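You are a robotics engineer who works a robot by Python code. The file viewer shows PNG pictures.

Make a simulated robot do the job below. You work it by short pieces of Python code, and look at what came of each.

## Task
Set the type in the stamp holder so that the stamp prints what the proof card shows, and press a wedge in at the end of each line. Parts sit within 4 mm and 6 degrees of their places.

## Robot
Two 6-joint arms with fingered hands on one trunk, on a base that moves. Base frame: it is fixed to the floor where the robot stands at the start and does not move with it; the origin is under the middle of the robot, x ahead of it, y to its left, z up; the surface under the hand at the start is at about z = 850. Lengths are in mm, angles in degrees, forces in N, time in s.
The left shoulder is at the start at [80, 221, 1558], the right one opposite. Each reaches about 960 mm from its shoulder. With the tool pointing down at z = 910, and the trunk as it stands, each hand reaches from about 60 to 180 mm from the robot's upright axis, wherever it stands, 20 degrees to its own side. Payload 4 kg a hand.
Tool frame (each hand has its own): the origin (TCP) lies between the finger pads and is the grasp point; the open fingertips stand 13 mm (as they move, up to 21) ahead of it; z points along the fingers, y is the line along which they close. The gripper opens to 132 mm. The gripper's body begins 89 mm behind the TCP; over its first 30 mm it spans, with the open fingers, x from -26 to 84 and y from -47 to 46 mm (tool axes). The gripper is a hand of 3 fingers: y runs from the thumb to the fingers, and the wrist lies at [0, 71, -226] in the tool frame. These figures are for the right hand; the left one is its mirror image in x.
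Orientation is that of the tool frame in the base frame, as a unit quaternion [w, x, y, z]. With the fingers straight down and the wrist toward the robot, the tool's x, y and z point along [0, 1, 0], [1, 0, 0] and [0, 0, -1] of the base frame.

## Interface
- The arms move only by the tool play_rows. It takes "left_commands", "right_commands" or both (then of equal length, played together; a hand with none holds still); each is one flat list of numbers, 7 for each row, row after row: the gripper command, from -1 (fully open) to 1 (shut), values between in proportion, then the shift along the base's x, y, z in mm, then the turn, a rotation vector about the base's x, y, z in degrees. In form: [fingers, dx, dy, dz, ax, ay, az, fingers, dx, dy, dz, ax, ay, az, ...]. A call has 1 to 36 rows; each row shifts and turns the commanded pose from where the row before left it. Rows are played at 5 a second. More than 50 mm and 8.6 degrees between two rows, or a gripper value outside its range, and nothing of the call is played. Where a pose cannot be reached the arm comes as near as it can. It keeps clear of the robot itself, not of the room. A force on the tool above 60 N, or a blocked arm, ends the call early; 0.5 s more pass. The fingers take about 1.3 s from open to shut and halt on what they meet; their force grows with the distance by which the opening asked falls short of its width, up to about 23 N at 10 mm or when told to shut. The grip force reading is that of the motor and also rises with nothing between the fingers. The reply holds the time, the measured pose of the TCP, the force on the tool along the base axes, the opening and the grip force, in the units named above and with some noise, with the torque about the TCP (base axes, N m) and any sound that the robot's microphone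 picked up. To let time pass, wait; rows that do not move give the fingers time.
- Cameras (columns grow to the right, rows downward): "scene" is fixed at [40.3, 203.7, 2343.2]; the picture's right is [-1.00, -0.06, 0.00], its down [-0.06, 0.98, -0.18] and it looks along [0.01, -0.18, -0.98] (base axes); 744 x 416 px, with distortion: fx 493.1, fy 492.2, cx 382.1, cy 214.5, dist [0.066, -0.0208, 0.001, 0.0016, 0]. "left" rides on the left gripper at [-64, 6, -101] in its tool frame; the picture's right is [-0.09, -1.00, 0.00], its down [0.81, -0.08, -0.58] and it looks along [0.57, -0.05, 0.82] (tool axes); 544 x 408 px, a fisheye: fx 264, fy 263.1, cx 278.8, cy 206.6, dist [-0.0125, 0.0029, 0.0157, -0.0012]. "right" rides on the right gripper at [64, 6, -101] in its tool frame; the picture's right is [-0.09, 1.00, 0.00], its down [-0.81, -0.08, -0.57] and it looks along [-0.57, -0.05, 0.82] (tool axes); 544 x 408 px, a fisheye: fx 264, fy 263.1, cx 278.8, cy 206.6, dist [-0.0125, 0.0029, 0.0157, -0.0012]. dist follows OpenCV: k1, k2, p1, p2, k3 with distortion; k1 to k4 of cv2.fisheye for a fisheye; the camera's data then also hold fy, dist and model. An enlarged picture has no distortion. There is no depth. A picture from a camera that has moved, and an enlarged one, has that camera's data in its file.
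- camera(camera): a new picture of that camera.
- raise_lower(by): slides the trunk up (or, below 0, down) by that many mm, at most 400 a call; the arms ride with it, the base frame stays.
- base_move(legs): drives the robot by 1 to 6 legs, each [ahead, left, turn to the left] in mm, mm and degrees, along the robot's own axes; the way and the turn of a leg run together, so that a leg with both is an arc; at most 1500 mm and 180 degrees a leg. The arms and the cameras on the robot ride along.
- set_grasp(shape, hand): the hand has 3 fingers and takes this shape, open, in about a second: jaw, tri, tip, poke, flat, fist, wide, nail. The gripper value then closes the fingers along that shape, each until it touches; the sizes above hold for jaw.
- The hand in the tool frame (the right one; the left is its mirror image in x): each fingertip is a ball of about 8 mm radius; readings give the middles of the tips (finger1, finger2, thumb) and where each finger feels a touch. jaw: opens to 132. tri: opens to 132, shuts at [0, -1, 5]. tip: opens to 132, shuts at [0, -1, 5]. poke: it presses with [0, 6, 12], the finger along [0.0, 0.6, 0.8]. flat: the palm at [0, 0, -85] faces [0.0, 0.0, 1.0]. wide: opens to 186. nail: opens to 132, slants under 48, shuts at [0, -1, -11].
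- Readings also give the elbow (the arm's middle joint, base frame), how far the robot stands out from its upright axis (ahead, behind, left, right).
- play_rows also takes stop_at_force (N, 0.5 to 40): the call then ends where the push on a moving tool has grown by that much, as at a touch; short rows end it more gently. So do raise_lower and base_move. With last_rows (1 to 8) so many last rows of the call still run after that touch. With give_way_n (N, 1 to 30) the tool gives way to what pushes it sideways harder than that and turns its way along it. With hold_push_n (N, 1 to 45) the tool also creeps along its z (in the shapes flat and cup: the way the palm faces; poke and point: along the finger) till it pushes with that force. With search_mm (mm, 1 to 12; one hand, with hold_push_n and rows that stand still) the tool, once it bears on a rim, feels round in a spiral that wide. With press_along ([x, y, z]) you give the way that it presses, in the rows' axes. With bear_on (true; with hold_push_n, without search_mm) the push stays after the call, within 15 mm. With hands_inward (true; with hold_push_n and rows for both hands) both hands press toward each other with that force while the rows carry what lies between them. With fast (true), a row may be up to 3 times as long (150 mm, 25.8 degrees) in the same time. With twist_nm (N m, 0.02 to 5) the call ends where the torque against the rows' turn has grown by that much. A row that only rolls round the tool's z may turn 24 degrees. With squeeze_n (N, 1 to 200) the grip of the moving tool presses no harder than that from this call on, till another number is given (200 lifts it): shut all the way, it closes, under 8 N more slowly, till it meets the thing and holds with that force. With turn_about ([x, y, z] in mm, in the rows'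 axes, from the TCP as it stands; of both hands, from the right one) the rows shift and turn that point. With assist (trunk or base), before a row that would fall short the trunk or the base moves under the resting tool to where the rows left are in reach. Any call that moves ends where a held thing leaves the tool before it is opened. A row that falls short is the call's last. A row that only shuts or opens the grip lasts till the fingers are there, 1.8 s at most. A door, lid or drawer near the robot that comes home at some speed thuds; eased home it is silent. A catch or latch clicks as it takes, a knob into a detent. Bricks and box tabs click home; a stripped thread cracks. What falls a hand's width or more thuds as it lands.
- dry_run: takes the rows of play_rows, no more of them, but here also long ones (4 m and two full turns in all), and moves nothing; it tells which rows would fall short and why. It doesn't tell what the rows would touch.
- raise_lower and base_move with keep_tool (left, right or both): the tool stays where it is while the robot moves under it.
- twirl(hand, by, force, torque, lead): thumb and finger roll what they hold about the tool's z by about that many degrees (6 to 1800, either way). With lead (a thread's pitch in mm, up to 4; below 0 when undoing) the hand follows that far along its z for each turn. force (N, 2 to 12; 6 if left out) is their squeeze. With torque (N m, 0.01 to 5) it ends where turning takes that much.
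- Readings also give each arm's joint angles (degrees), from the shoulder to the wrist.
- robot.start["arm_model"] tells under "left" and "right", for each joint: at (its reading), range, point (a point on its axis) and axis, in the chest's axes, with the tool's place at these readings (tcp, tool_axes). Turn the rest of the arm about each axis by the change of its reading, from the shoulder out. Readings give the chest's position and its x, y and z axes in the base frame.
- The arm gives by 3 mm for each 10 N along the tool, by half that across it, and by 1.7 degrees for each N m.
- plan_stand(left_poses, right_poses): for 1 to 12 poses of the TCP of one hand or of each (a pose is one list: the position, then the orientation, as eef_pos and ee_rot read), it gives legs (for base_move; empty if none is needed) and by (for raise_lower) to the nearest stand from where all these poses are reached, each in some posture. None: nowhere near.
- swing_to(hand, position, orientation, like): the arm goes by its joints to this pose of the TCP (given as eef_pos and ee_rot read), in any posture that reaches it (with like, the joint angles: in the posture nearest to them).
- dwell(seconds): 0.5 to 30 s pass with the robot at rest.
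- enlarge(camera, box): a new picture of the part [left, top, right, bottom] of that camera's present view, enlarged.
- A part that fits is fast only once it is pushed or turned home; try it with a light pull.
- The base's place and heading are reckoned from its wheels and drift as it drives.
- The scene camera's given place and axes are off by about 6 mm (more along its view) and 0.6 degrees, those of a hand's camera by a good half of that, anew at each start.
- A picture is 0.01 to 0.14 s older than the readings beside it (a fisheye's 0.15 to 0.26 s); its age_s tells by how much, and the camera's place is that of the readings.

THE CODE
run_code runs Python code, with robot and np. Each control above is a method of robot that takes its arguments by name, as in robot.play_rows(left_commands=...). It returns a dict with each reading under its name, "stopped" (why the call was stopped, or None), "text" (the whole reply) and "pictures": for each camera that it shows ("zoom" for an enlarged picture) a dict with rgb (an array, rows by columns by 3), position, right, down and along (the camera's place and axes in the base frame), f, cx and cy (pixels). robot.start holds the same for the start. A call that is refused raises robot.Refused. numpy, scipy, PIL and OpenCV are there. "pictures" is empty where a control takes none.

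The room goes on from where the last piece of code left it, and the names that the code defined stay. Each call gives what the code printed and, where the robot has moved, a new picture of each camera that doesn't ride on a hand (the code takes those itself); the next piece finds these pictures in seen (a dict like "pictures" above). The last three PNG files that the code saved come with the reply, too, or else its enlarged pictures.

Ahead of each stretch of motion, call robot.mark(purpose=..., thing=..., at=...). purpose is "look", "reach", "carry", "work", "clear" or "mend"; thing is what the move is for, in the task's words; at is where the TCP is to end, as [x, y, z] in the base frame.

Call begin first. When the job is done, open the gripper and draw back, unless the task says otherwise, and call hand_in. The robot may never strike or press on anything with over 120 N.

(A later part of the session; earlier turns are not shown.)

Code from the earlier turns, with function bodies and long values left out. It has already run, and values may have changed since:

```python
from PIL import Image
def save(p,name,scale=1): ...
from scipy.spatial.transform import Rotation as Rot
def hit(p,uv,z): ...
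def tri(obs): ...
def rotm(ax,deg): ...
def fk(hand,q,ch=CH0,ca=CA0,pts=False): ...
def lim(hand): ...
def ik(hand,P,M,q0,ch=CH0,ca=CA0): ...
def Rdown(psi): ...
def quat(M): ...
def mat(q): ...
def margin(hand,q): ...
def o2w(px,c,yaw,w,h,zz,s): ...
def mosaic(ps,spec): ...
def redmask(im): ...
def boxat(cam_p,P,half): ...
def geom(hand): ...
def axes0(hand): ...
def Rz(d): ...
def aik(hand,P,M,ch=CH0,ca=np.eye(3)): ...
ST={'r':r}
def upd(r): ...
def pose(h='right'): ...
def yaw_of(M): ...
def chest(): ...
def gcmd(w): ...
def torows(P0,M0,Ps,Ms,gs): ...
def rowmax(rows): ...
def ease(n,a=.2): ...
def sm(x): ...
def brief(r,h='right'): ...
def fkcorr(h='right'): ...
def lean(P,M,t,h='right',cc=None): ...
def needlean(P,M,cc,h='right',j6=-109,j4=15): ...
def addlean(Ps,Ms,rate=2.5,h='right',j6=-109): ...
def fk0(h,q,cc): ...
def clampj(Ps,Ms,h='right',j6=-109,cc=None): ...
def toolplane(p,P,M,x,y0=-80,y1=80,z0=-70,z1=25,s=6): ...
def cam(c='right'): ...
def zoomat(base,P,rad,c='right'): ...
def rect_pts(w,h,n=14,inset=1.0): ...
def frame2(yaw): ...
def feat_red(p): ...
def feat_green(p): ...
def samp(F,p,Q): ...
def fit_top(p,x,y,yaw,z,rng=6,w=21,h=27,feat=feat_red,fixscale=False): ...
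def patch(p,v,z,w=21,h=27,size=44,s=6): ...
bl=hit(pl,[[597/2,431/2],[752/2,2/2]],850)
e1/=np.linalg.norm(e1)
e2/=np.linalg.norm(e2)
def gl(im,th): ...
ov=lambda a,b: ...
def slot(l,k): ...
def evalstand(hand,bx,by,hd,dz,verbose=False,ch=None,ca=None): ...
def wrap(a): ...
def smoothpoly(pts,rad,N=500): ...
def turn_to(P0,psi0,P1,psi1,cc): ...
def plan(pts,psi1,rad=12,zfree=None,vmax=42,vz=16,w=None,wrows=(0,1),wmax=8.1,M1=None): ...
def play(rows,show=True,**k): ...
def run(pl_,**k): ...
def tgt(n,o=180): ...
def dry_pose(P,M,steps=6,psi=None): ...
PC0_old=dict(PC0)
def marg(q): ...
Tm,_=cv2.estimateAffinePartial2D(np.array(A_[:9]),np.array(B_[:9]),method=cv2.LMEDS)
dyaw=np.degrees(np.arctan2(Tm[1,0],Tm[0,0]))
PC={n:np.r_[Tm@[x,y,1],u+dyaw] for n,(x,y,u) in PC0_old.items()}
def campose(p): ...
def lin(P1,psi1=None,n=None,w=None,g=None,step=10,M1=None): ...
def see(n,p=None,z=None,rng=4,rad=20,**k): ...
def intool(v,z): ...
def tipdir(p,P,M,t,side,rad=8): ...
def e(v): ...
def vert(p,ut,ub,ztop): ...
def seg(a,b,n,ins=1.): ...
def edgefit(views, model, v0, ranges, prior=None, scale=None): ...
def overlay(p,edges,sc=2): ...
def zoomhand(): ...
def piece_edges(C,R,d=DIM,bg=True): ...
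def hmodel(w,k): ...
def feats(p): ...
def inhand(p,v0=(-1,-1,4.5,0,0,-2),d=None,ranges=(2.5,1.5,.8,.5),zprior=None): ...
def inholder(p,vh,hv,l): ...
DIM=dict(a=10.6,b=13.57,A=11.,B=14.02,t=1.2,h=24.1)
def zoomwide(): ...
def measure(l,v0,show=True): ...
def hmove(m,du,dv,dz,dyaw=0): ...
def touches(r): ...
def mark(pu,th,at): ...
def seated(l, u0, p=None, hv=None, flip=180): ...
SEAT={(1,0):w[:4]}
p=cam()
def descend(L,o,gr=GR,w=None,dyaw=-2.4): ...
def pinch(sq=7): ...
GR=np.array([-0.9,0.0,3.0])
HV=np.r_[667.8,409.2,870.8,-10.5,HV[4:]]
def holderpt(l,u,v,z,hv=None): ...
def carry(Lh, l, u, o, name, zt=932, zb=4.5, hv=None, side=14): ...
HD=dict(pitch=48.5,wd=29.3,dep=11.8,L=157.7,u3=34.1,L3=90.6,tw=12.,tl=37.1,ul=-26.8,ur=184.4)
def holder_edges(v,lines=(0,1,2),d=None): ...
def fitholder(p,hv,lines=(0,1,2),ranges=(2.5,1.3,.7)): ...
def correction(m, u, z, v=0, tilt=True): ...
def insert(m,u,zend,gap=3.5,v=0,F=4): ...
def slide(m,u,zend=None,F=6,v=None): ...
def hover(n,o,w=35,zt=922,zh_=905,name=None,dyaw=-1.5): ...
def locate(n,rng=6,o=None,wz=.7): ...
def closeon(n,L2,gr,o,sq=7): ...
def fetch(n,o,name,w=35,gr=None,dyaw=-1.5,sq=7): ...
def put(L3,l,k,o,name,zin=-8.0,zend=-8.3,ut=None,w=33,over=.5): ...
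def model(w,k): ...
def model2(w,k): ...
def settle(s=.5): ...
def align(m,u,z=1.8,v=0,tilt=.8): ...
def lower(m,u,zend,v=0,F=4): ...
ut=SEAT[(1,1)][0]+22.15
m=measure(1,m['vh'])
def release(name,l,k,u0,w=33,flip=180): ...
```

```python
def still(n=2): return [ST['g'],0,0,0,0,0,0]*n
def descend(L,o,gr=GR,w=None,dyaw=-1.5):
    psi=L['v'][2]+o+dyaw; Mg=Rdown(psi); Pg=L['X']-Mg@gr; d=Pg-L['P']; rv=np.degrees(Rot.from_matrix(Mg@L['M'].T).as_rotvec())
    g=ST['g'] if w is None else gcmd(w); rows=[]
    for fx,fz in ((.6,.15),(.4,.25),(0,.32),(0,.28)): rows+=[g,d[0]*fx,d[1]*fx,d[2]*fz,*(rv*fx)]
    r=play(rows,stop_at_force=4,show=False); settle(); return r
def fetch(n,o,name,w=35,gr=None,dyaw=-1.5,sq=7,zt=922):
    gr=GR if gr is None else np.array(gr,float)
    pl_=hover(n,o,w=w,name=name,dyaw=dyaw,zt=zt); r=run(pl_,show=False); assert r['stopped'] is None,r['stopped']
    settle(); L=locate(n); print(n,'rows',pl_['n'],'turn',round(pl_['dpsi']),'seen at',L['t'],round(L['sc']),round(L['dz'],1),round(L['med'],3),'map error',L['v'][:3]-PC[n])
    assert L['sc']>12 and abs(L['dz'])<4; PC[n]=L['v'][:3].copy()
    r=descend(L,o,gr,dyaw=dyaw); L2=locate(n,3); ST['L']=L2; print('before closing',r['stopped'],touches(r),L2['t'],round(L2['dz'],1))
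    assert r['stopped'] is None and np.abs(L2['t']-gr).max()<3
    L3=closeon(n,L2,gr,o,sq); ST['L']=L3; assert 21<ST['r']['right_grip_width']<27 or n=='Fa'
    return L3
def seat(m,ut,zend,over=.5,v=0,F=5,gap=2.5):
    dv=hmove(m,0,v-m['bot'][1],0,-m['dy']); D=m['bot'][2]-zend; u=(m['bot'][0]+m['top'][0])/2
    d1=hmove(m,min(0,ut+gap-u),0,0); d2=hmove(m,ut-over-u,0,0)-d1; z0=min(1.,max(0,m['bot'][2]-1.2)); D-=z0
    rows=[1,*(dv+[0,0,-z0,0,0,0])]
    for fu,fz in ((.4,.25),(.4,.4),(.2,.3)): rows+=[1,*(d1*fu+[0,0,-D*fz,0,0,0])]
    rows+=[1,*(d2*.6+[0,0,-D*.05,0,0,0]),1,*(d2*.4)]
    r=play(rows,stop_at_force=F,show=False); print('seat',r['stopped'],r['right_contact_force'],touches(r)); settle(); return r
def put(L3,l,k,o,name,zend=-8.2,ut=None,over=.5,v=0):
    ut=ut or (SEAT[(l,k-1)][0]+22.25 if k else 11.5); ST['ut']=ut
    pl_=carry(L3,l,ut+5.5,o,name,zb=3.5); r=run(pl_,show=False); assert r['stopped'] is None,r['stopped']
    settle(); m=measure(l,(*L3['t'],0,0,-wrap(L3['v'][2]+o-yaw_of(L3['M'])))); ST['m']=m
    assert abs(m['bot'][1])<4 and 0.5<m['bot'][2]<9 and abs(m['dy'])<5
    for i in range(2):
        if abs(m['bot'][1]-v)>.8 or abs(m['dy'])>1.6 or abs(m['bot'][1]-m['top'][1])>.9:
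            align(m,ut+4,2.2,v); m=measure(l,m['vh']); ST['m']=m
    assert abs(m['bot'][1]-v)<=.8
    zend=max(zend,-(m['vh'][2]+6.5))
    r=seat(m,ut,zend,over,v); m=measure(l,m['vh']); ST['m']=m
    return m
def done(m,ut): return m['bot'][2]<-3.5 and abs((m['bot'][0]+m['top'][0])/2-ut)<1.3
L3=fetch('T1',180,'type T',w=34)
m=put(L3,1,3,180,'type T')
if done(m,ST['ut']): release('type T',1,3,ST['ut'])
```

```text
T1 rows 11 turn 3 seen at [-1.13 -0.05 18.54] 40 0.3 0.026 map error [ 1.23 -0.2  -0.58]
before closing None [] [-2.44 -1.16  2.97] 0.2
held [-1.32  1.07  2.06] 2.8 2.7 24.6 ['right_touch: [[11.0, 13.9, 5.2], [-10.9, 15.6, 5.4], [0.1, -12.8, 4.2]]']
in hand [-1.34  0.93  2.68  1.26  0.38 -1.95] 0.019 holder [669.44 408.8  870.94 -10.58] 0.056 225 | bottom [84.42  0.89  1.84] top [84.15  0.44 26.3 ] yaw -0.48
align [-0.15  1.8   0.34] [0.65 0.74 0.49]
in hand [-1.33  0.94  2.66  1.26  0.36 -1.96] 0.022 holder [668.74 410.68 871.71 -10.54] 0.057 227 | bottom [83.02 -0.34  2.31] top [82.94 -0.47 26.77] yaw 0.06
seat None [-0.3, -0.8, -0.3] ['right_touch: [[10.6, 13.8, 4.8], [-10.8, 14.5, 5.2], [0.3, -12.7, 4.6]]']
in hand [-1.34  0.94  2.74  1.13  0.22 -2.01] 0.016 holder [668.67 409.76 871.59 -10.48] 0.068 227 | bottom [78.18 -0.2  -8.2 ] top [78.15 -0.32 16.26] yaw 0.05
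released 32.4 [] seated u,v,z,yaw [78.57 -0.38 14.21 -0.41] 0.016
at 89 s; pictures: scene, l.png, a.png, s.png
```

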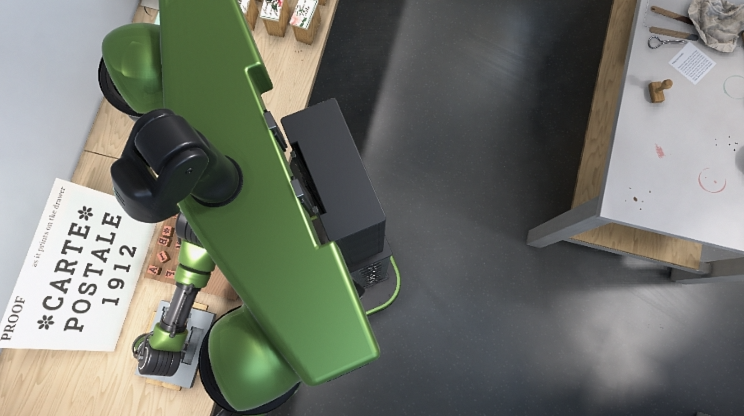

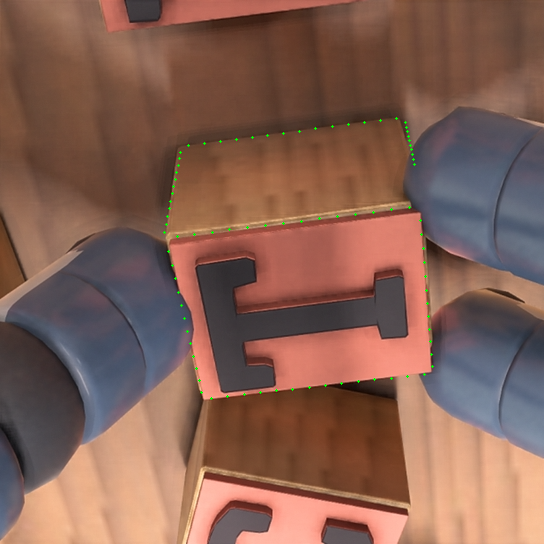

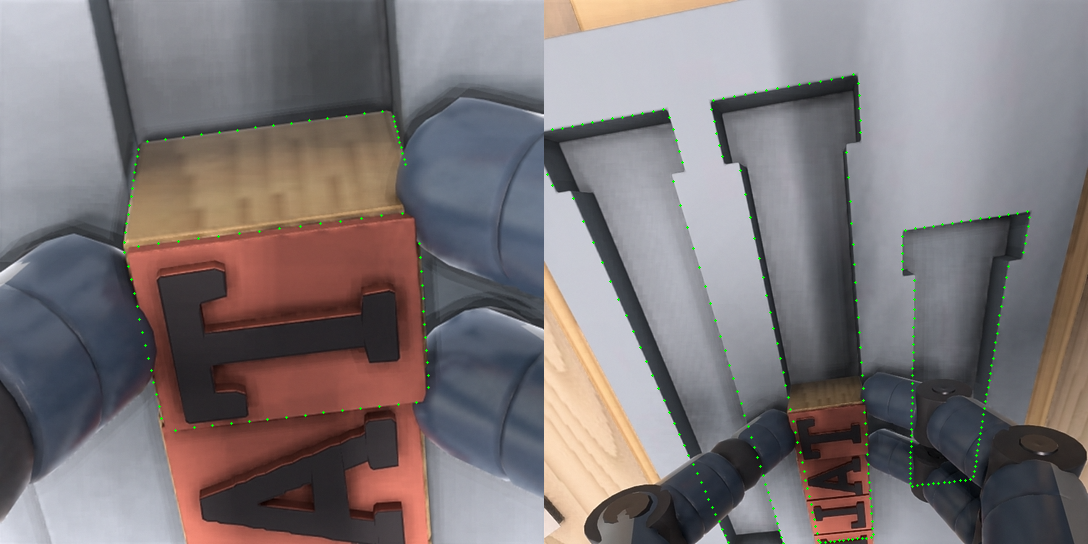

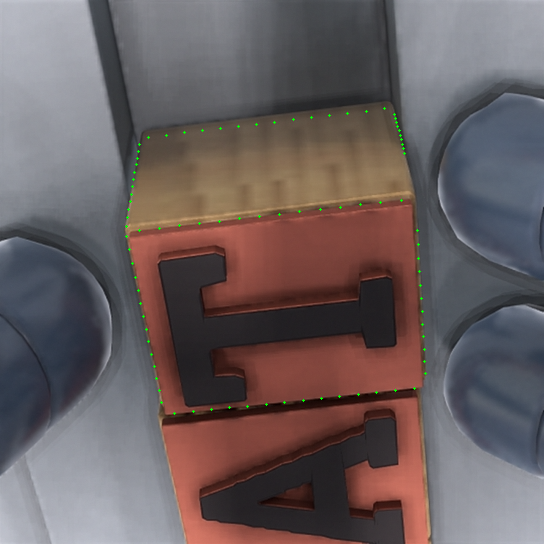

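```python
OTH={'B':(699.5,53.5,-13.2),'F':(664.2,148.5,-9.3),'M':(647.9,63.3,-7.4),'U':(588.1,30.5,-11),'4':(536.5,40.3,-7),'7':(528.4,-2.3,-7.2)}
MAP={n:np.r_[Tm@[x,y,1],u+dyaw] for n,(x,y,u) in {**PC0_old,**OTH}.items()}; MAP['R']=PC['R']+[0,1,0]
GONE={'E2','L','A2','T1'}
def boxdist(Q,c,hw,hl,top):
    B=frame2(c[2]); q=(Q-np.array([c[0],c[1],0]))@B.T
    return np.linalg.norm(np.maximum(np.c_[np.abs(q[:,0])-hw,np.abs(q[:,1])-hl,Q[:,2]-top],0),axis=1)
def fingerlines(w):
    y=w/2+8; t=np.linspace(0,1,12)[:,None]
    return [(np.array([12,y+.3,5.])+t*[0,15,-18],8.2),(np.array([-12,y+.3,5.])+t*[0,15,-18],8.2),(np.array([0,-y-.8,4.])+t*[0,-11,-19],9.)]
def clearance(n,o,gr=GR,w=34,dy=-1.5,gone=None):
    gone=GONE if gone is None else gone; c=MAP[n]; M=Rdown(c[2]+o+dy)
    P=np.array([c[0],c[1],0])-M@(np.array(gr)+[1,0,-3.4])   # piece tops at z=0
    out=[]
    for Q,rad in fingerlines(w):
        W=P+Q@M.T; out.append(min((round(float(boxdist(W,b,*((5.6,17.6,2) if k[0]=='W' else (11.1,14,0))).min()-rad),1),k) for k,b in MAP.items() if k!=n and k not in gone))
    return out
for gx in (-1,-3,-4,-5,-6): print('S',gx,clearance('S',0,(gx,0,3.3),32.5),clearance('S',0,(gx,0,3.3),32.5,3))
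g=set(GONE)|{'S'}
for n,o in [('Fa',-90),('Fa',90),('O',180),('P',180),('E1',180),('2',180),('1a',180),('9',180),('1b',0),('T2',180),('R',180),('A1',180),('C',0),('Fb',180)]:
    print(n,o,clearance(n,o,GR,28 if n=='Fa' else 34,gone=g),aik('right',np.r_[MAP[n][:2],888],Rdown(MAP[n][2]+o-1.5),*fkcorr()).round(0))
    if not(n=='Fa' and o==-90): g.add(n)
```

```text
S -1 [(8.2, 'U'), (-3.9, 'M'), (-1.0, 'Fa')] [(7.9, 'U'), (-2.4, 'M'), (-3.2, 'Fa')]
S -3 [(7.5, 'U'), (-2.3, 'M'), (0.9, 'Fa')] [(7.2, 'U'), (-0.7, 'M'), (-1.3, 'Fa')]
S -4 [(7.1, 'U'), (-1.5, 'M'), (1.9, 'Fa')] [(6.9, 'U'), (0.1, 'M'), (-0.3, 'Fa')]
S -5 [(6.7, 'U'), (-0.8, 'M'), (2.9, 'Fa')] [(6.6, 'U'), (0.9, 'M'), (0.7, 'Fa')]
S -6 [(6.3, 'U'), (0.0, 'M'), (3.9, 'Fa')] [(6.3, 'U'), (1.8, 'M'), (1.7, 'Fa')]
Fa -90 [(3.2, 'B'), (25.0, 'B'), (15.9, 'B')] [   6.   -0.   85.   20. -120.   32.]
Fa 90 [(22.2, 'E1'), (5.9, 'B'), (12.7, 'B')] [  -9.  -18.  102.  -32.  -56. -126.]
O 180 [(16.0, 'C'), (34.8, 'C'), (2.9, 'F')] [ -39.  -12.   97.  -38.  -70. -107.]
P 180 [(-2.6, '1b'), (1.3, '1b'), (-0.2, 'E1')] [ -11.  -28.  108.  -37.  -59. -113.]
E1 180 [(16.3, 'R'), (39.6, 'R'), (65.9, 'R')] [  -0.  -23.  105.  -31.  -54. -128.]
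2 180 [(7.4, 'W2'), (-4.0, 'W1'), (22.9, 'C')] [-50. -22. 104. -41. -83. -86.]
1a 180 [(8.4, 'F'), (0.8, 'A1'), (2.4, 'B')] [-22.  -2.  86. -39. -95. -75.]
9 180 [(3.0, 'T2'), (-0.6, 'T2'), (-0.4, 'Fb')] [-39. -42. 115. -43. -66. -90.]
1b 0 [(4.2, '7'), (-2.5, '7'), (16.8, 'U')] [ -20.  -35.  112.  -34.  -50. -122.]
T2 180 [(45.9, '7'), (60.8, '7'), (3.8, 'W3')] [  3. -48. 116.  43. -52. 101.]
R 180 [(-5.2, 'Fb'), (-3.3, 'Fb'), (51.1, 'Fb')] [  -0.  -33.  111.  -33.  -50. -125.]
A1 180 [(-2.2, 'F'), (-0.9, 'F'), (54.9, 'F')] [ -23.   -3.   88.  -38.  -68. -109.]
C 0 [(58.0, 'M'), (46.0, 'F'), (9.0, 'M')] [-36. -12.  97. -40. -90. -82.]
Fb 180 [(38.1, '7'), (14.4, '7'), (62.0, '7')] [ -13.  -39.  113.  -38.  -52. -114.]
at 89 s; pictures: none, as the robot has not moved
```

```python
def clear2(n,o,gr,w,dy,gone):
    c=MAP[n]; M=Rdown(c[2]+o+dy); P=np.array([c[0],c[1],0])-M@(np.array(gr)+[1,0,-3.3]); nb=[];own=[]
    near=[(k,b) for k,b in MAP.items() if k!=n and k not in gone and np.hypot(*(b[:2]-c[:2]))<80]
    for Q,rad in fingerlines(w):
        W=P+Q@M.T; nb.append(min([float(boxdist(W,b,*((5.6,17.6,WTOP) if k[0]=='W' else (11.1,14,0))).min()-rad) for k,b in near]+[20]))
        own.append(float(boxdist(W[:1],c,11.1,14,0).min()-rad))
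    return np.array(nb),np.array(own)
WTOP=2
def bestgrip(n,o,gone,gxs=(-4,-3,-2,-1,0,1,2)):
    best=None; w0=22 if n=='Fa' else 28
    for gx in gxs:
      for gy in (-1.5,-.75,0,.75,1.5):
        for w in (w0+3.5,w0+5,w0+6.5):
          for dy in (-5,-1.5,2,5):
            for gz in (3.1,4):
                nb,own=clear2(n,o,(gx,gy,gz),w,dy,gone)
                s_=min(nb.min()+.5,own.min(),2.2)-.12*abs(gx+1)-.05*abs(dy+1.5)-.3*(gz>3.5)-.05*abs(gy)
                if best is None or s_>best[0]: best=(round(s_,2),(gx,gy,gz),w,dy,nb.round(1).tolist(),own.round(1).tolist())
    return best
# wedge height from the earlier picture over the L
Image.fromarray(p['rgb']).resize((1088,816)).save('a.png')
g=set(GONE)
for n,o in [('S',0),('Fa',90),('2',0),('O',180),('E1',180),('P',180),('1a',180),('9',180),('1b',0),('T2',180),('R',180),('A1',180),('C',0),('Fb',180)]:
    print(n,o,bestgrip(n,o,g)); g.add(n)
print(bestgrip('2',180,GONE))
cc=fkcorr()
for n,o in (('2',0),('O',0),('1a',0),('A1',0)): print(n,aik('right',np.r_[MAP[n][:2],888],Rdown(MAP[n][2]+o-1.5),*cc).round(0))
print(aik('right',holderpt(2,11,0,18),Rdown(-12),*cc),aik('right',holderpt(0,11,0,18),Rdown(-100.5),*cc),aik('right',holderpt(0,11,0,18),Rdown(79.5),*cc))
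```

```text
S 0 (np.float64(0.08), (-4, 0.75, 3.1), 31.5, 2, [7.8, 0.2, 0.1], [1.7, 1.4, 2.4])
Fa 90 (2.2, (-1, 0, 3.1), 28.5, -1.5, [20.0, 6.1, 12.9], [3.6, 2.9, 2.9])
2 0 (2.2, (-1, 0, 3.1), 33, -1.5, [13.6, 20.0, 4.6], [2.9, 2.4, 2.3])
O 180 (2.2, (-1, 0, 3.1), 33, -1.5, [15.6, 20.0, 3.4], [2.9, 2.4, 2.3])
E1 180 (np.float64(0.76), (-1, 0.75, 3.1), 31.5, -1.5, [0.3, 0.7, 20.0], [1.4, 0.9, 2.3])
P 180 (np.float64(1.09), (-3, 0.75, 4), 33, 2, [1.9, 1.3, 20.0], [2.0, 2.2, 3.1])
1a 180 (2.08, (-2, 0, 3.1), 33, -1.5, [9.4, 1.9, 2.1], [3.0, 2.3, 2.3])
9 180 (np.float64(1.24), (-1, 0, 4), 31.5, -1.5, [4.2, 1.1, 1.2], [2.2, 1.6, 1.5])
1b 0 (np.float64(0.05), (-1, 1.5, 3.1), 31.5, -1.5, [5.8, -0.4, 17.0], [0.7, 0.2, 3.0])
T2 180 (2.2, (-1, 0, 3.1), 33, -1.5, [20.0, 20.0, 4.3], [2.9, 2.4, 2.3])
R 180 (np.float64(-1.49), (-2, 1.5, 4), 31.5, 2, [-1.0, -1.3, 20.0], [0.3, 0.7, 3.1])
A1 180 (np.float64(0.37), (-2, 0.75, 4), 31.5, 2, [1.0, 0.5, 20.0], [1.0, 1.5, 2.3])
C 0 (2.2, (-1, 0, 3.1), 33, -1.5, [20.0, 20.0, 9.2], [2.9, 2.4, 2.3])
Fb 180 (2.2, (-1, 0, 3.1), 33, -1.5, [20.0, 14.6, 20.0], [2.9, 2.4, 2.3])
(np.float64(0.12), (-4, 1.5, 3.1), 31.5, 5, [3.0, 0.4, 20.0], [1.0, 1.0, 3.2])
2 [ -19.  -15.  100.   34. -105.   61.]
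O [ -19.    1.   84.   30. -113.   50.]
1a [  1.  -3.  88.  40. -91.  81.]
A1 [  -6.   11.   72.   30. -110.   49.]
[-36.92  31.06  40.95  38.92 -85.01  67.7 ] [-33.06  24.68  51.52  19.91 -39.28 149.19] None
at 89 s; pictures: a.png
```

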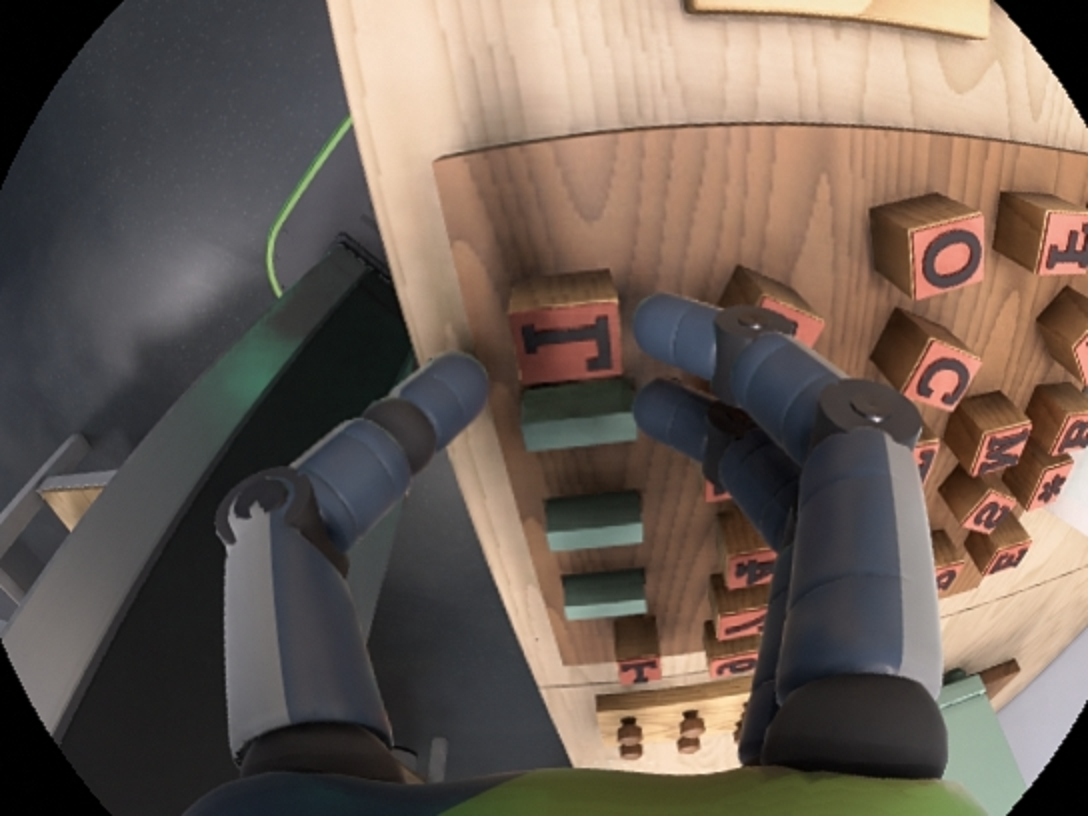

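```python
def hover(n,o,w=35,zt=922,zh_=904,name=None,dyaw=-1.5,gr=GR):
    T_,psi=tgt(n,o); psi+=dyaw; T_=T_+[0.4,-1.5,0]-Rdown(psi)@[gr[0]+1,gr[1],0]; P,M=pose(); mark('reach',name or 'type '+n[0],T_+[0,0,889])
    return plan([[P[0],P[1],zt],T_+[0,0,zt],T_+[0,0,zh_]],psi,rad=[(14,50),(50,12)],w=w,wrows=(.2,.7),zfree=905)
def step_to(L,gr,o,dyaw,F=3):
    psi=L['v'][2]+o+dyaw; Mg=Rdown(psi); d=L['X']-Mg@gr-L['P']; rv=np.degrees(Rot.from_matrix(Mg@L['M'].T).as_rotvec()); g=ST['g']
    rows=[g,d[0],d[1],d[2]*.15,*rv,g,0,0,d[2]*.45,0,0,0,g,0,0,d[2]*.4,0,0,0]
    r=play(rows,stop_at_force=F,show=False); settle(); return r
def fetch(n,o,name,w=34,gr=None,dyaw=-1.5,sq=7,zt=922,tight=False):
    gr=GR if gr is None else np.array(gr,float)
    pl_=hover(n,o,w=w,name=name,dyaw=dyaw,zt=zt,gr=gr); r=run(pl_,show=False); assert r['stopped'] is None,r['stopped']
    settle(); L=locate(n); print(n,'rows',pl_['n'],'turn',round(pl_['dpsi']),'seen at',L['t'],round(L['sc']),round(L['dz'],1),round(L['med'],3),'map error',L['v'][:3]-PC[n])
    assert L['sc']>12 and abs(L['dz'])<4; PC[n]=L['v'][:3].copy()
    if tight:
        r=descend(L,o,gr+[0,0,5],dyaw=dyaw); L=locate(n,3); ST['L']=L; print('half way',r['stopped'],touches(r),L['t']); assert r['stopped'] is None
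        r=step_to(L,gr,o,dyaw)
    else: r=descend(L,o,gr,dyaw=dyaw)
    L2=locate(n,3); ST['L']=L2; print('before closing',r['stopped'],touches(r),L2['t'],round(L2['dz'],1))
    assert r['stopped'] is None and np.abs(L2['t']-gr).max()<3
    L3=closeon(n,L2,gr,o,sq); ST['L']=L3; GONE.add(n); assert 19<ST['r']['right_grip_width']<27 or n=='Fa'
    return L3
L3=fetch('S',0,'type S',w=32,gr=(-3.8,.6,3.5),dyaw=1.5,tight=True); save(zoomwide(),'b.png',1.5)
```

```text
S rows 12 turn -23 seen at [-3.75  1.44 17.81] 34 0.8 0.019 map error [ 1.46 -0.75 -0.23]
half way None [] [-2.7  -0.14  9.19]
before closing None [] [-4.06  0.87  3.13] 1.0
held [-5.76  1.84  2.51] 1.8 -9.9 23.2 ['right_touch: [[4.2, 13.9, 4.0], [-10.2, 14.8, 4.4], [-1.0, -10.9, 4.0]]']
at 97 s; pictures: scene, l.png, b.png
```

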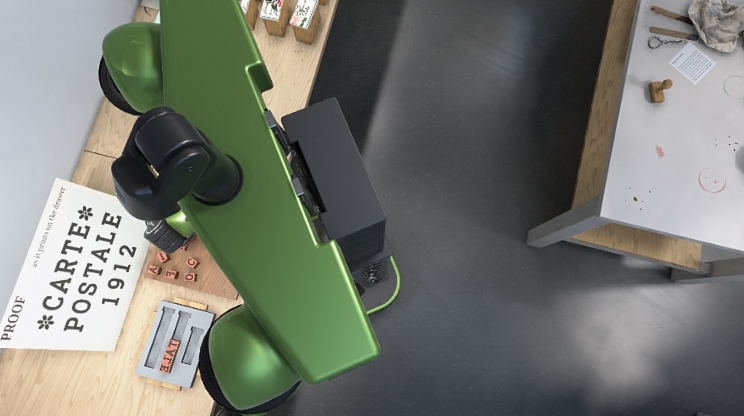

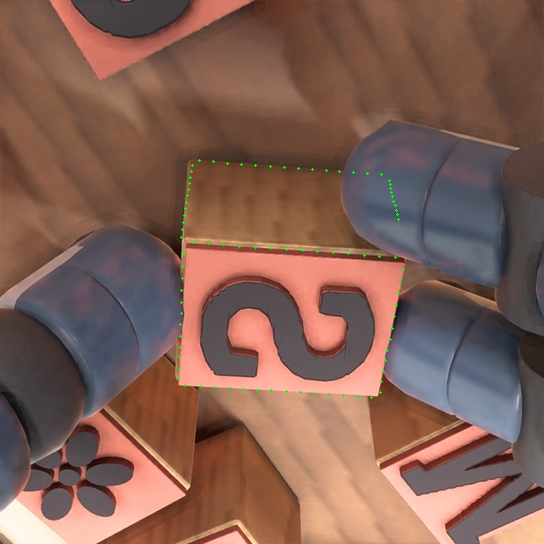

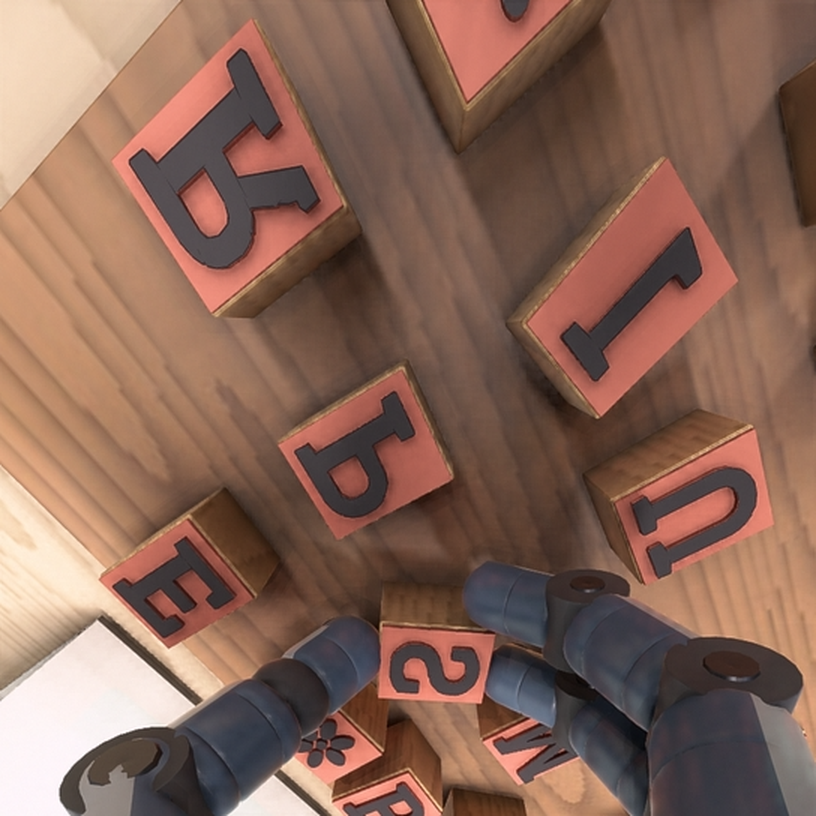

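```python
def put(L3,l,k,o,name,zend=-8.2,ut=None,over=.5,v=0,stand=5.5):
    ut=ut or (SEAT[(l,k-1)][0]+22.25 if k else 11.5); ST['ut']=ut
    pl_=carry(L3,l,ut+stand,o,name,zb=3.5); r=run(pl_,show=False); assert r['stopped'] is None,r['stopped']; print('carry rows',pl_['n'],round(pl_['dpsi']))
    settle(); m=measure(l,(*L3['t'],0,0,-wrap(L3['v'][2]+o-yaw_of(L3['M'])))); ST['m']=m
    return m
def finish(m,l,zend=-8.2,over=.5,v=0,stand=4,gap=2.5):
    ut=ST['ut']; assert abs(m['bot'][1])<5 and 0.3<m['bot'][2]<9 and abs(m['dy'])<6
    for i in range(2):
        if abs(m['bot'][1]-v)>.8 or abs(m['dy'])>1.6 or abs(m['bot'][1]-m['top'][1])>.9:
            align(m,ut+stand,2.2,v); m=measure(l,m['vh']); ST['m']=m
    assert abs(m['bot'][1]-v)<=.8
    zend=max(zend,-(m['vh'][2]+6.5))
    r=seat(m,ut,zend,over,v,gap=gap); m=measure(l,m['vh']); ST['m']=m
    return m
m=put(L3,1,4,0,'type S',ut=115,stand=3); print(touches(ST['r']))
```

```text
carry rows 28 -145
in hand [-5.74  2.26  3.05  1.53  0.22 12.14] 0.024 holder [670.24 408.48 870.26 -10.44] 0.069 216 | bottom [116.79  -1.29   2.67] top [116.79  -0.59  27.12] yaw -2.32
['right_touch: [[4.8, 12.8, 4.2], [-9.5, 14.8, 5.0], [-1.7, -12.4, 3.8]]']
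at 104 s; pictures: scene, a.png
```

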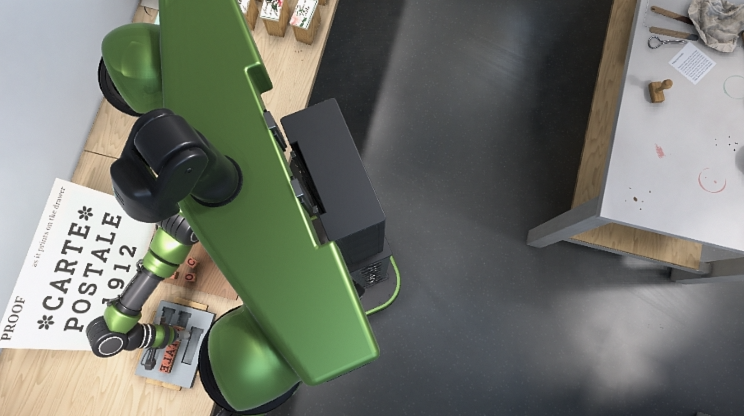

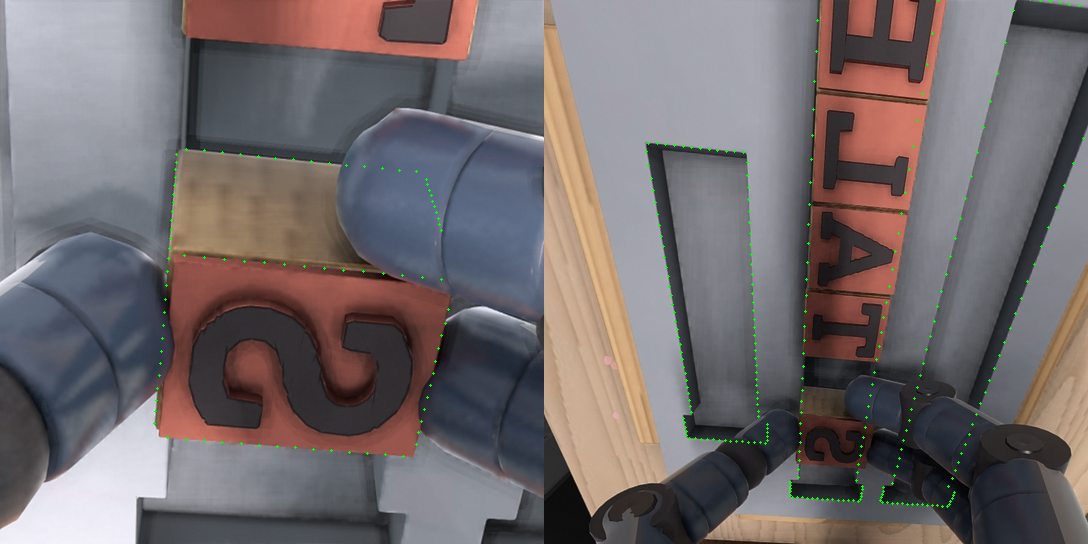

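```python
def occ(l): 
    u=[w[0]+13 for (ll,k),w in SEAT.items() if ll==l]; return max(u) if u else 0
def holder_edges(v,lines=(0,1,2),d=None):
    d=d or HD; B=frame2(v[3]); O=np.array(v[:3]); T=lambda Q:O+Q[:,:2]@B+Q[:,2:]*[0,0,1]; out=[]; wd=d['wd']
    for l in lines:
        c=-d['pitch']*l; u0=d['u3'] if l==2 else 0; u1=u0+(d['L3'] if l==2 else d['L']); u2=u1+d['tw']; oc=occ(l)
        for sg in (1,-1):
            if u1-u0-oc>10: out.append((T(seg([u0+oc,c+sg*wd/2,0],[u1,c+sg*wd/2,0],max(4,int((u1-u0-oc)/4)),2)),B[1]*sg,'lum',-1,.025))
            if l not in WIN: out.append((T(seg([u1,c+sg*d['tl']/2,0],[u2,c+sg*d['tl']/2,0],6,1.5)),B[1]*sg,'lum',-1,.04))
        if oc==0: out.append((T(seg([u0,c-wd/2,0],[u0,c+wd/2,0],12)),-B[0],'lum',-1,.2))
        if l not in WIN: out.append((T(seg([u2,c-d['tl']/2,0],[u2,c+d['tl']/2,0],14)),B[0],'lum',-1,.05))
    out.append((T(seg([d['ul'],30,0],[d['ul'],-126,0],30)),-B[0],'warm',-1,.08))
    if 'vt' in d:
        out.append((T(seg([d['ur'],30,0],[d['ur'],-126,0],30)),B[0],'warm',-1,.08))
        out.append((T(seg([-25,d['vt'],0],[182,d['vt'],0],40)),B[1],'warm',-1,.08))
        out.append((T(seg([-25,d['vb'],0],[182,d['vb'],0],40)),-B[1],'warm',-1,.08))
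    return out
WIN=set()
m=measure(1,m['vh']); m=finish(m,1,zend=-7.5,over=0,stand=1.5,gap=1)
if m['bot'][2]<-3.5: release('type S',1,4,m['bot'][0],w=35,flip=0)
```

```text
in hand [-5.74  2.27  3.05  1.55  0.23 12.14] 0.027 holder [670.29 408.41 870.27 -10.48] 0.058 193 | bottom [116.75  -1.29   2.66] top [116.76  -0.59  27.11] yaw -2.29
align [ 0.47  0.04 -0.53] [-0.22 -1.3   2.29]
in hand [-6.61  2.09  3.79  1.32  2.   11.93] 0.053 holder [669.99 406.9  870.63 -10.54] 0.067 204 | bottom [116.39  -0.11   1.56] top [117.11  -0.06  26.01] yaw 0.12
seat None [-0.3, 0.2, 0.0] ['right_touch: [[6.2, 12.7, 2.6], [-9.5, 15.6, 5.4], [-2.0, -12.0, 4.0]]']
in hand [-5.8   1.66  2.74  1.65 -0.11 12.13] 0.022 holder [669.94 407.02 871.43 -10.56] 0.073 199 | bottom [115.39   0.3   -7.34] top [115.21   0.37  17.12] yaw -0.13
released 35.1 [] seated u,v,z,yaw [115.13   0.29  14.36   0.07] 0.019
at 110 s; pictures: scene, a.png, s.png
```

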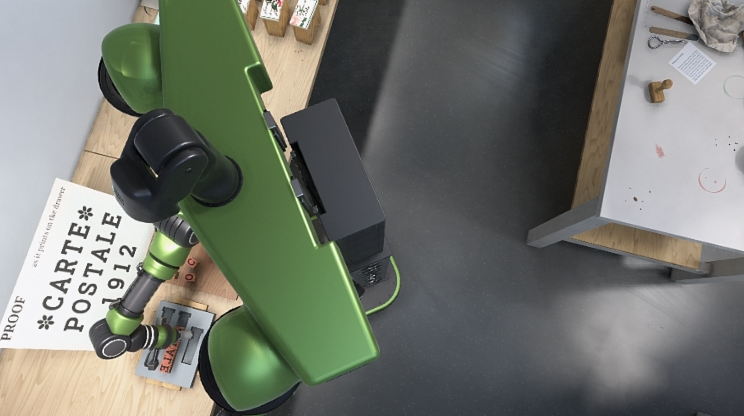

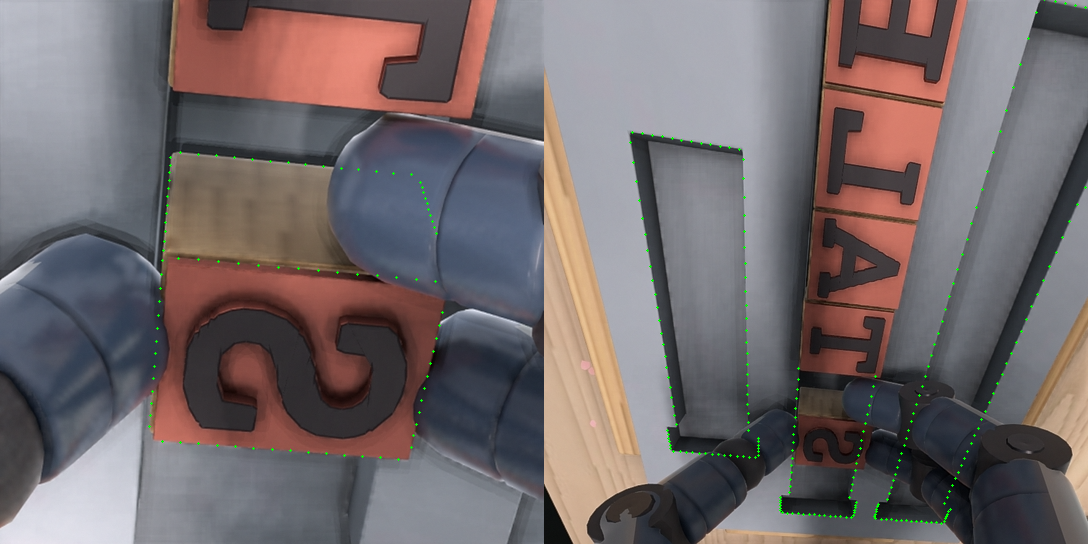

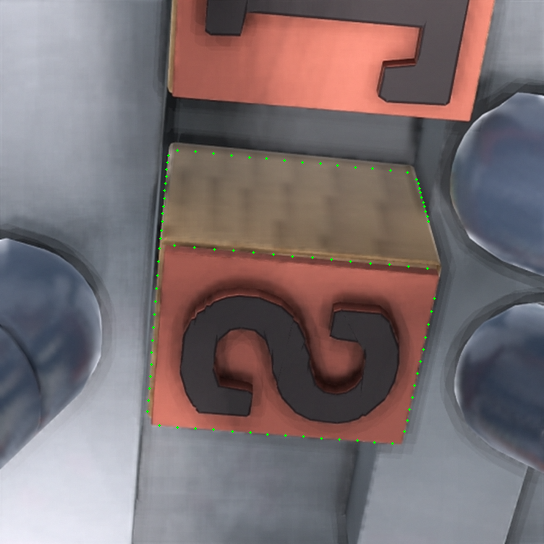

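```python
L3=fetch('O',180,'type O',w=34)
m=put(L3,1,5,180,'type O'); m=finish(m,1,zend=-7.5,over=0)
if m['bot'][2]<-3.5:
    ut=SEAT[(1,3)][0]+2*22.25; d=hmove(m,ut-.5-(m['bot'][0]+m['top'][0])/2,-m['bot'][1],0); rows=[]
    for f in (.2,.3,.3,.14,.06): rows+=[1,*(d*f)]
    r=play(rows,stop_at_force=6,show=False); print(r['stopped'],r['right_contact_force']); settle(); m=measure(1,m['vh'])
    if done(m,ut): release('type O',1,5,ut)
```

```text
O rows 29 turn 180 seen at [-0.42  0.47 19.84] 31 -0.4 0.03 map error [-0.41 -1.27 -0.42]
before closing None [] [-0.45 -0.12  2.7 ] 1.1
held [-0.42 -0.18  2.71] 1.1 1.3 24.9 ['right_touch: [[11.2, 13.9, 5.3], [-10.2, 14.1, 4.4], [0.1, -13.4, 3.8]]']
carry rows 8 -13
in hand [-0.35  0.33  2.17  0.83  0.21 -1.49] 0.014 holder [668.37 410.61 871.   -10.46] 0.068 131 | bottom [144.36   0.38   3.37] top [144.35   0.12  27.83] yaw 0.4
seat None [-0.5, -1.5, -0.3] ['right_touch: [[11.1, 13.6, 4.7], [-10.1, 13.7, 5.3], [-0.2, -13.2, 3.9]]']
in hand [-0.37  0.45  2.26  0.83  0.23 -1.68] 0.017 holder [669.13 409.33 871.95 -10.55] 0.051 133 | bottom [137.31   0.18  -7.9 ] top [137.24  -0.08  16.56] yaw 0.13
None [-0.7, -1.5, 0.5]
in hand [-0.23  0.44  2.25  0.81  0.24 -1.67] 0.017 holder [669.16 410.92 870.75 -10.61] 0.061 162 | bottom [122.47  -0.07  -8.2 ] top [122.44  -0.28  16.26] yaw 0.15
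released 32.8 [] seated u,v,z,yaw [122.82   0.    14.07  -0.28] 0.016
at 127 s; pictures: scene, l.png, a.png, s.png
```

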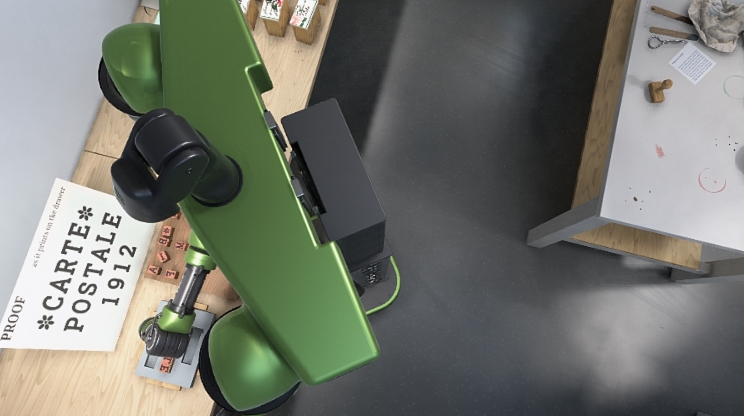

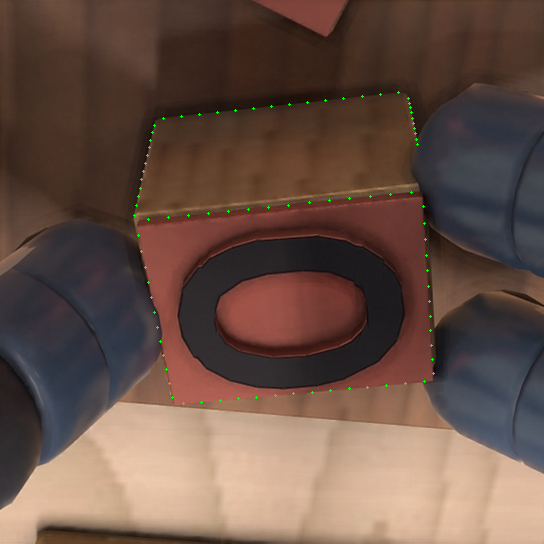

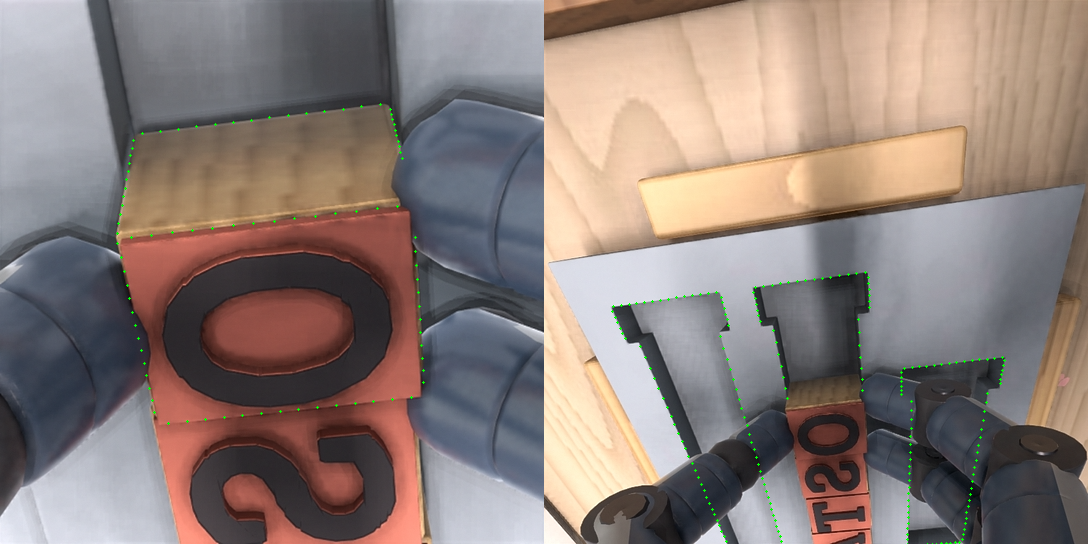

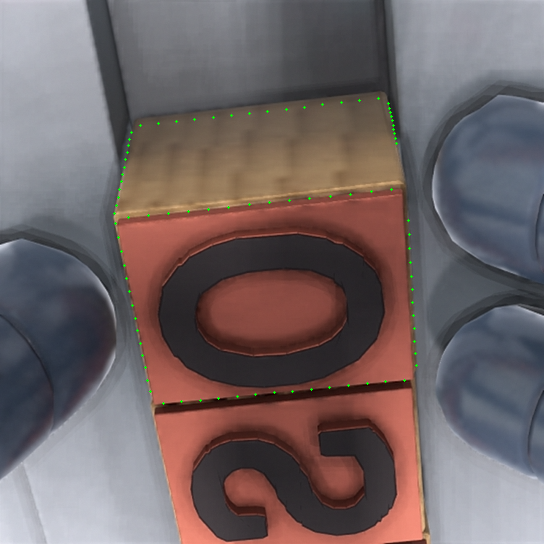

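```python
SEAT[(1,4)]=SEAT[(1,5)]-[22.2,0,0,0]
zw_=zoomwide(); hv,_=fitholder(zw_,HV)
def model(w,k): return holder_edges(w[:4],d=dict(HD,ur=w[4],vt=w[5],vb=w[6]))
w,info=edgefit([zw_],model,[*hv[:4],185.4,32.3,-129],(2.5,1.5,.8)); print(w,info); HD.update(ur=w[4],vt=w[5],vb=w[6]); Image.fromarray(overlay(zw_,model(w,0),1)).save('b.png')
HV[:4]=[668.8,409.6,871.0,-10.53]
DIMX=dict(DIM,a=DIM['b'],b=DIM['a'],A=DIM['B'],B=DIM['A'])
def measure(l,v0,show=True,d=None):
    d=d or ST.get('dim',DIM)
    zh=zoomhand(); zw=zoomwide(); vh,i1,E=inhand(zh,v0,d=d); hv,i2=fitholder(zw,HV)
    top,bot,dy,ax=inholder(zh,vh,hv,l); dy=(dy+45)%90-45
    print('in hand',vh,round(i1['med'],3),'holder',hv[:4],round(i2['med'],3),i2['n'],'| bottom',bot,'top',top,'yaw',round(dy,2))
    if show: Image.fromarray(np.hstack([overlay(zh,E,1),overlay(zw,holder_edges(hv),1)])).save('a.png')
    return dict(vh=vh,hv=hv,top=top,bot=bot,dy=dy,zh=zh,zw=zw)
PC['Fa'][2]+=180
L3=fetch('Fa',-90,'type flower',w=29,gr=(-1.6,0,3.0),dyaw=-1); print(ST['r']['right_grip_width'])
```

```text
[ 669.1   410.91  870.58  -10.58  185.48   32.26 -129.2 ] {'n': 210, 'med': 0.05053448495926252, 'cnt': [20, 6, 21, 6, 0, 14, 5, 6, 5, 6, 14, 15, 3, 7, 6, 0, 14, 0, 30, 17, 15]}
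Fa rows 11 turn 6 seen at [ 0.89  0.68 17.63] 37 0.2 0.023 map error [ 0.28 -1.09 -0.32]
before closing None [] [-1.52  0.05  3.71] 0.3
held [-1.59  0.66  3.41] 0.6 1.2 18.3 ['right_touch: [[10.8, 12.0, 5.8], [-12.6, 12.0, 4.9], [-0.4, -10.4, 3.3]]']
18.3
at 134 s; pictures: scene, b.png, l.png
```

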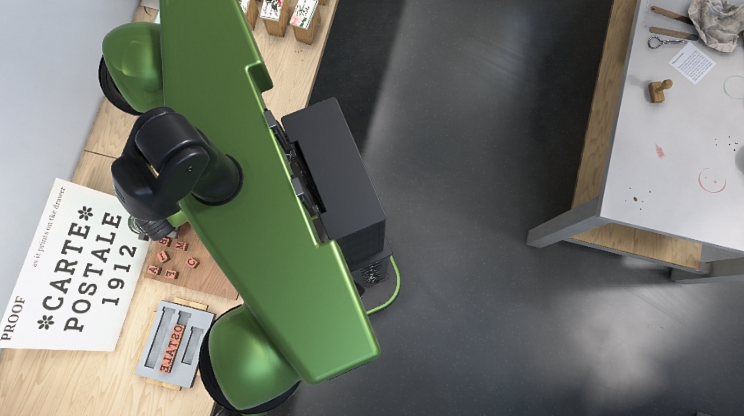

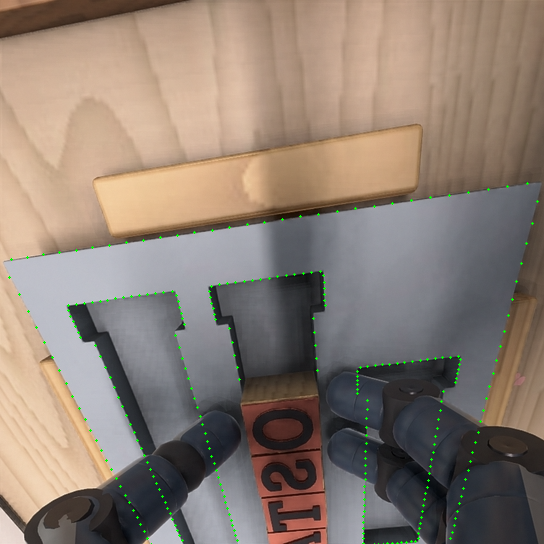

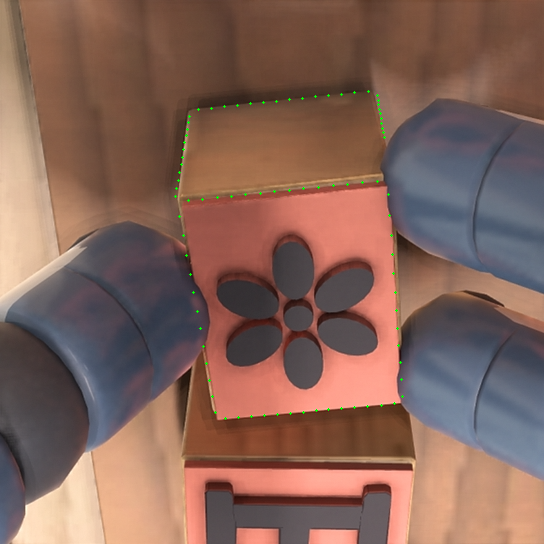

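```python
CN=np.cross(e1,e2); CN*=-np.sign(CN[0]); CB=bl[0]+[1,8,0]
SPH=np.array([[0,0,20,16],[0,55,-42,16],[12,55,-42,14],[-12,55,-42,14],[0,-52,-44,14],[0,0,-110,55],[70,5,-105,25],[0,35,-170,55],[0,71,-226,62]],float)
def cardgap(pl_):
    P,M=pose(); a=np.array(pl_['rows']).reshape(-1,7); best=1e9
    for row in a:
        P=P+row[1:4]; M=Rot.from_rotvec(np.radians(row[4:])).as_matrix()@M; W=P+SPH[:,:3]@M.T
        s_=np.clip((W-CB)@e1,0,430); t=np.clip((W-CB)@e2,0,300); d=np.linalg.norm(W-(CB+s_[:,None]*e1+t[:,None]*e2),axis=1)-SPH[:,3]; best=min(best,d.min())
    return best
_run=run
def run(pl_,**k):
    g=cardgap(pl_); assert g>10,('card',g)
    if pl_['n']>36:
        a=np.array(pl_['rows']).reshape(-1,7); rows=[]
        P,M=pose(); Ps=[];Ms=[]
        for row in a: P=P+row[1:4]; M=Rot.from_rotvec(np.radians(row[4:])).as_matrix()@M; Ps.append(P); Ms.append(M)
        idx=list(range(1,len(a)-1,2))+[len(a)-1]; t=robot.dry_run(right_commands=torows(*pose(),[Ps[i] for i in idx],[Ms[i] for i in idx],[1]*len(idx)))['text']
        assert 'fall short' not in t,t
        h=3*7 if pl_['n']<=39 else (pl_['n']-36)*7
        play(pl_['rows'][:h],show=False,**k); return play(pl_['rows'][h:],**k)
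    return _run(pl_,**k)
ST['dim']=DIMX
pl_=carry(L3,0,11.5+4,-90,'type flower',zb=3.5); print(pl_['n'],pl_['dpsi'],cardgap(pl_)); print(np.c_[pl_['Ps'],pl_['qs']].round(0)[::3])
```

```text
45 -275.0929321246683 27.553489256262225
[[ 674.   19.  896.   -8.  -19.  103.  -31.  -57. -127.]
 [ 674.   30.  928.  -12.  -17.  108.  -34.  -67. -120.]
 [ 673.   57.  932.  -18.  -11.  103.  -40.  -85.  -99.]
 [ 678.   90.  932.  -21.   -4.   97.  -40.  -98.  -81.]
 [ 700.  140.  932.  -22.    2.   89.  -35. -103.  -63.]
 [ 715.  185.  932.  -22.    8.   82.  -26. -107.  -42.]
 [ 721.  222.  932.  -22.   13.   76.  -12. -109.  -19.]
 [ 720.  251.  932.  -21.   17.   70.    4. -109.    6.]
 [ 710.  269.  932.  -20.   20.   67.   19. -107.   30.]
 [ 694.  279.  932.  -20.   21.   65.   30. -103.   50.]
 [ 673.  283.  932.  -21.   20.   65.   37. -100.   69.]
 [ 667.  304.  932.  -22.   20.   67.   40.  -88.   86.]
 [ 666.  332.  932.  -25.   19.   68.   39.  -74.  104.]
 [ 666.  359.  931.  -28.   19.   67.   32.  -60.  125.]
 [ 666.  387.  919.  -32.   21.   62.   18.  -46.  151.]]
at 134 s; pictures: none, as the robot has not moved
```

```python
ST['ut']=11.5
r=run(pl_,show=False); print(r['stopped']); settle(); brief(ST['r']); m=measure(0,(*L3['t'],0,0,-1.2)); ST['m']=m; save(cam(),'b.png',1.5)
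```

```text
Traceback (most recent call last):
  File "code67", line 3, in <module>
    r=run(pl_,show=False); print(r['stopped']); settle(); brief(ST['r']); m=measure(0,(*L3['t'],0,0,-1.2)); ST['m']=m; save(cam(),'b.png',1.5)
  File "code66", line 20, in run
    play(pl_['rows'][:h],show=False,**k); return play(pl_['rows'][h:],**k)
    ~~~~^^^^^^^^^^^^^^^^^^^^^^^^^^^^^^^^
TypeError: play() got multiple values for keyword argument 'show'
at 134 s; pictures: scene
```

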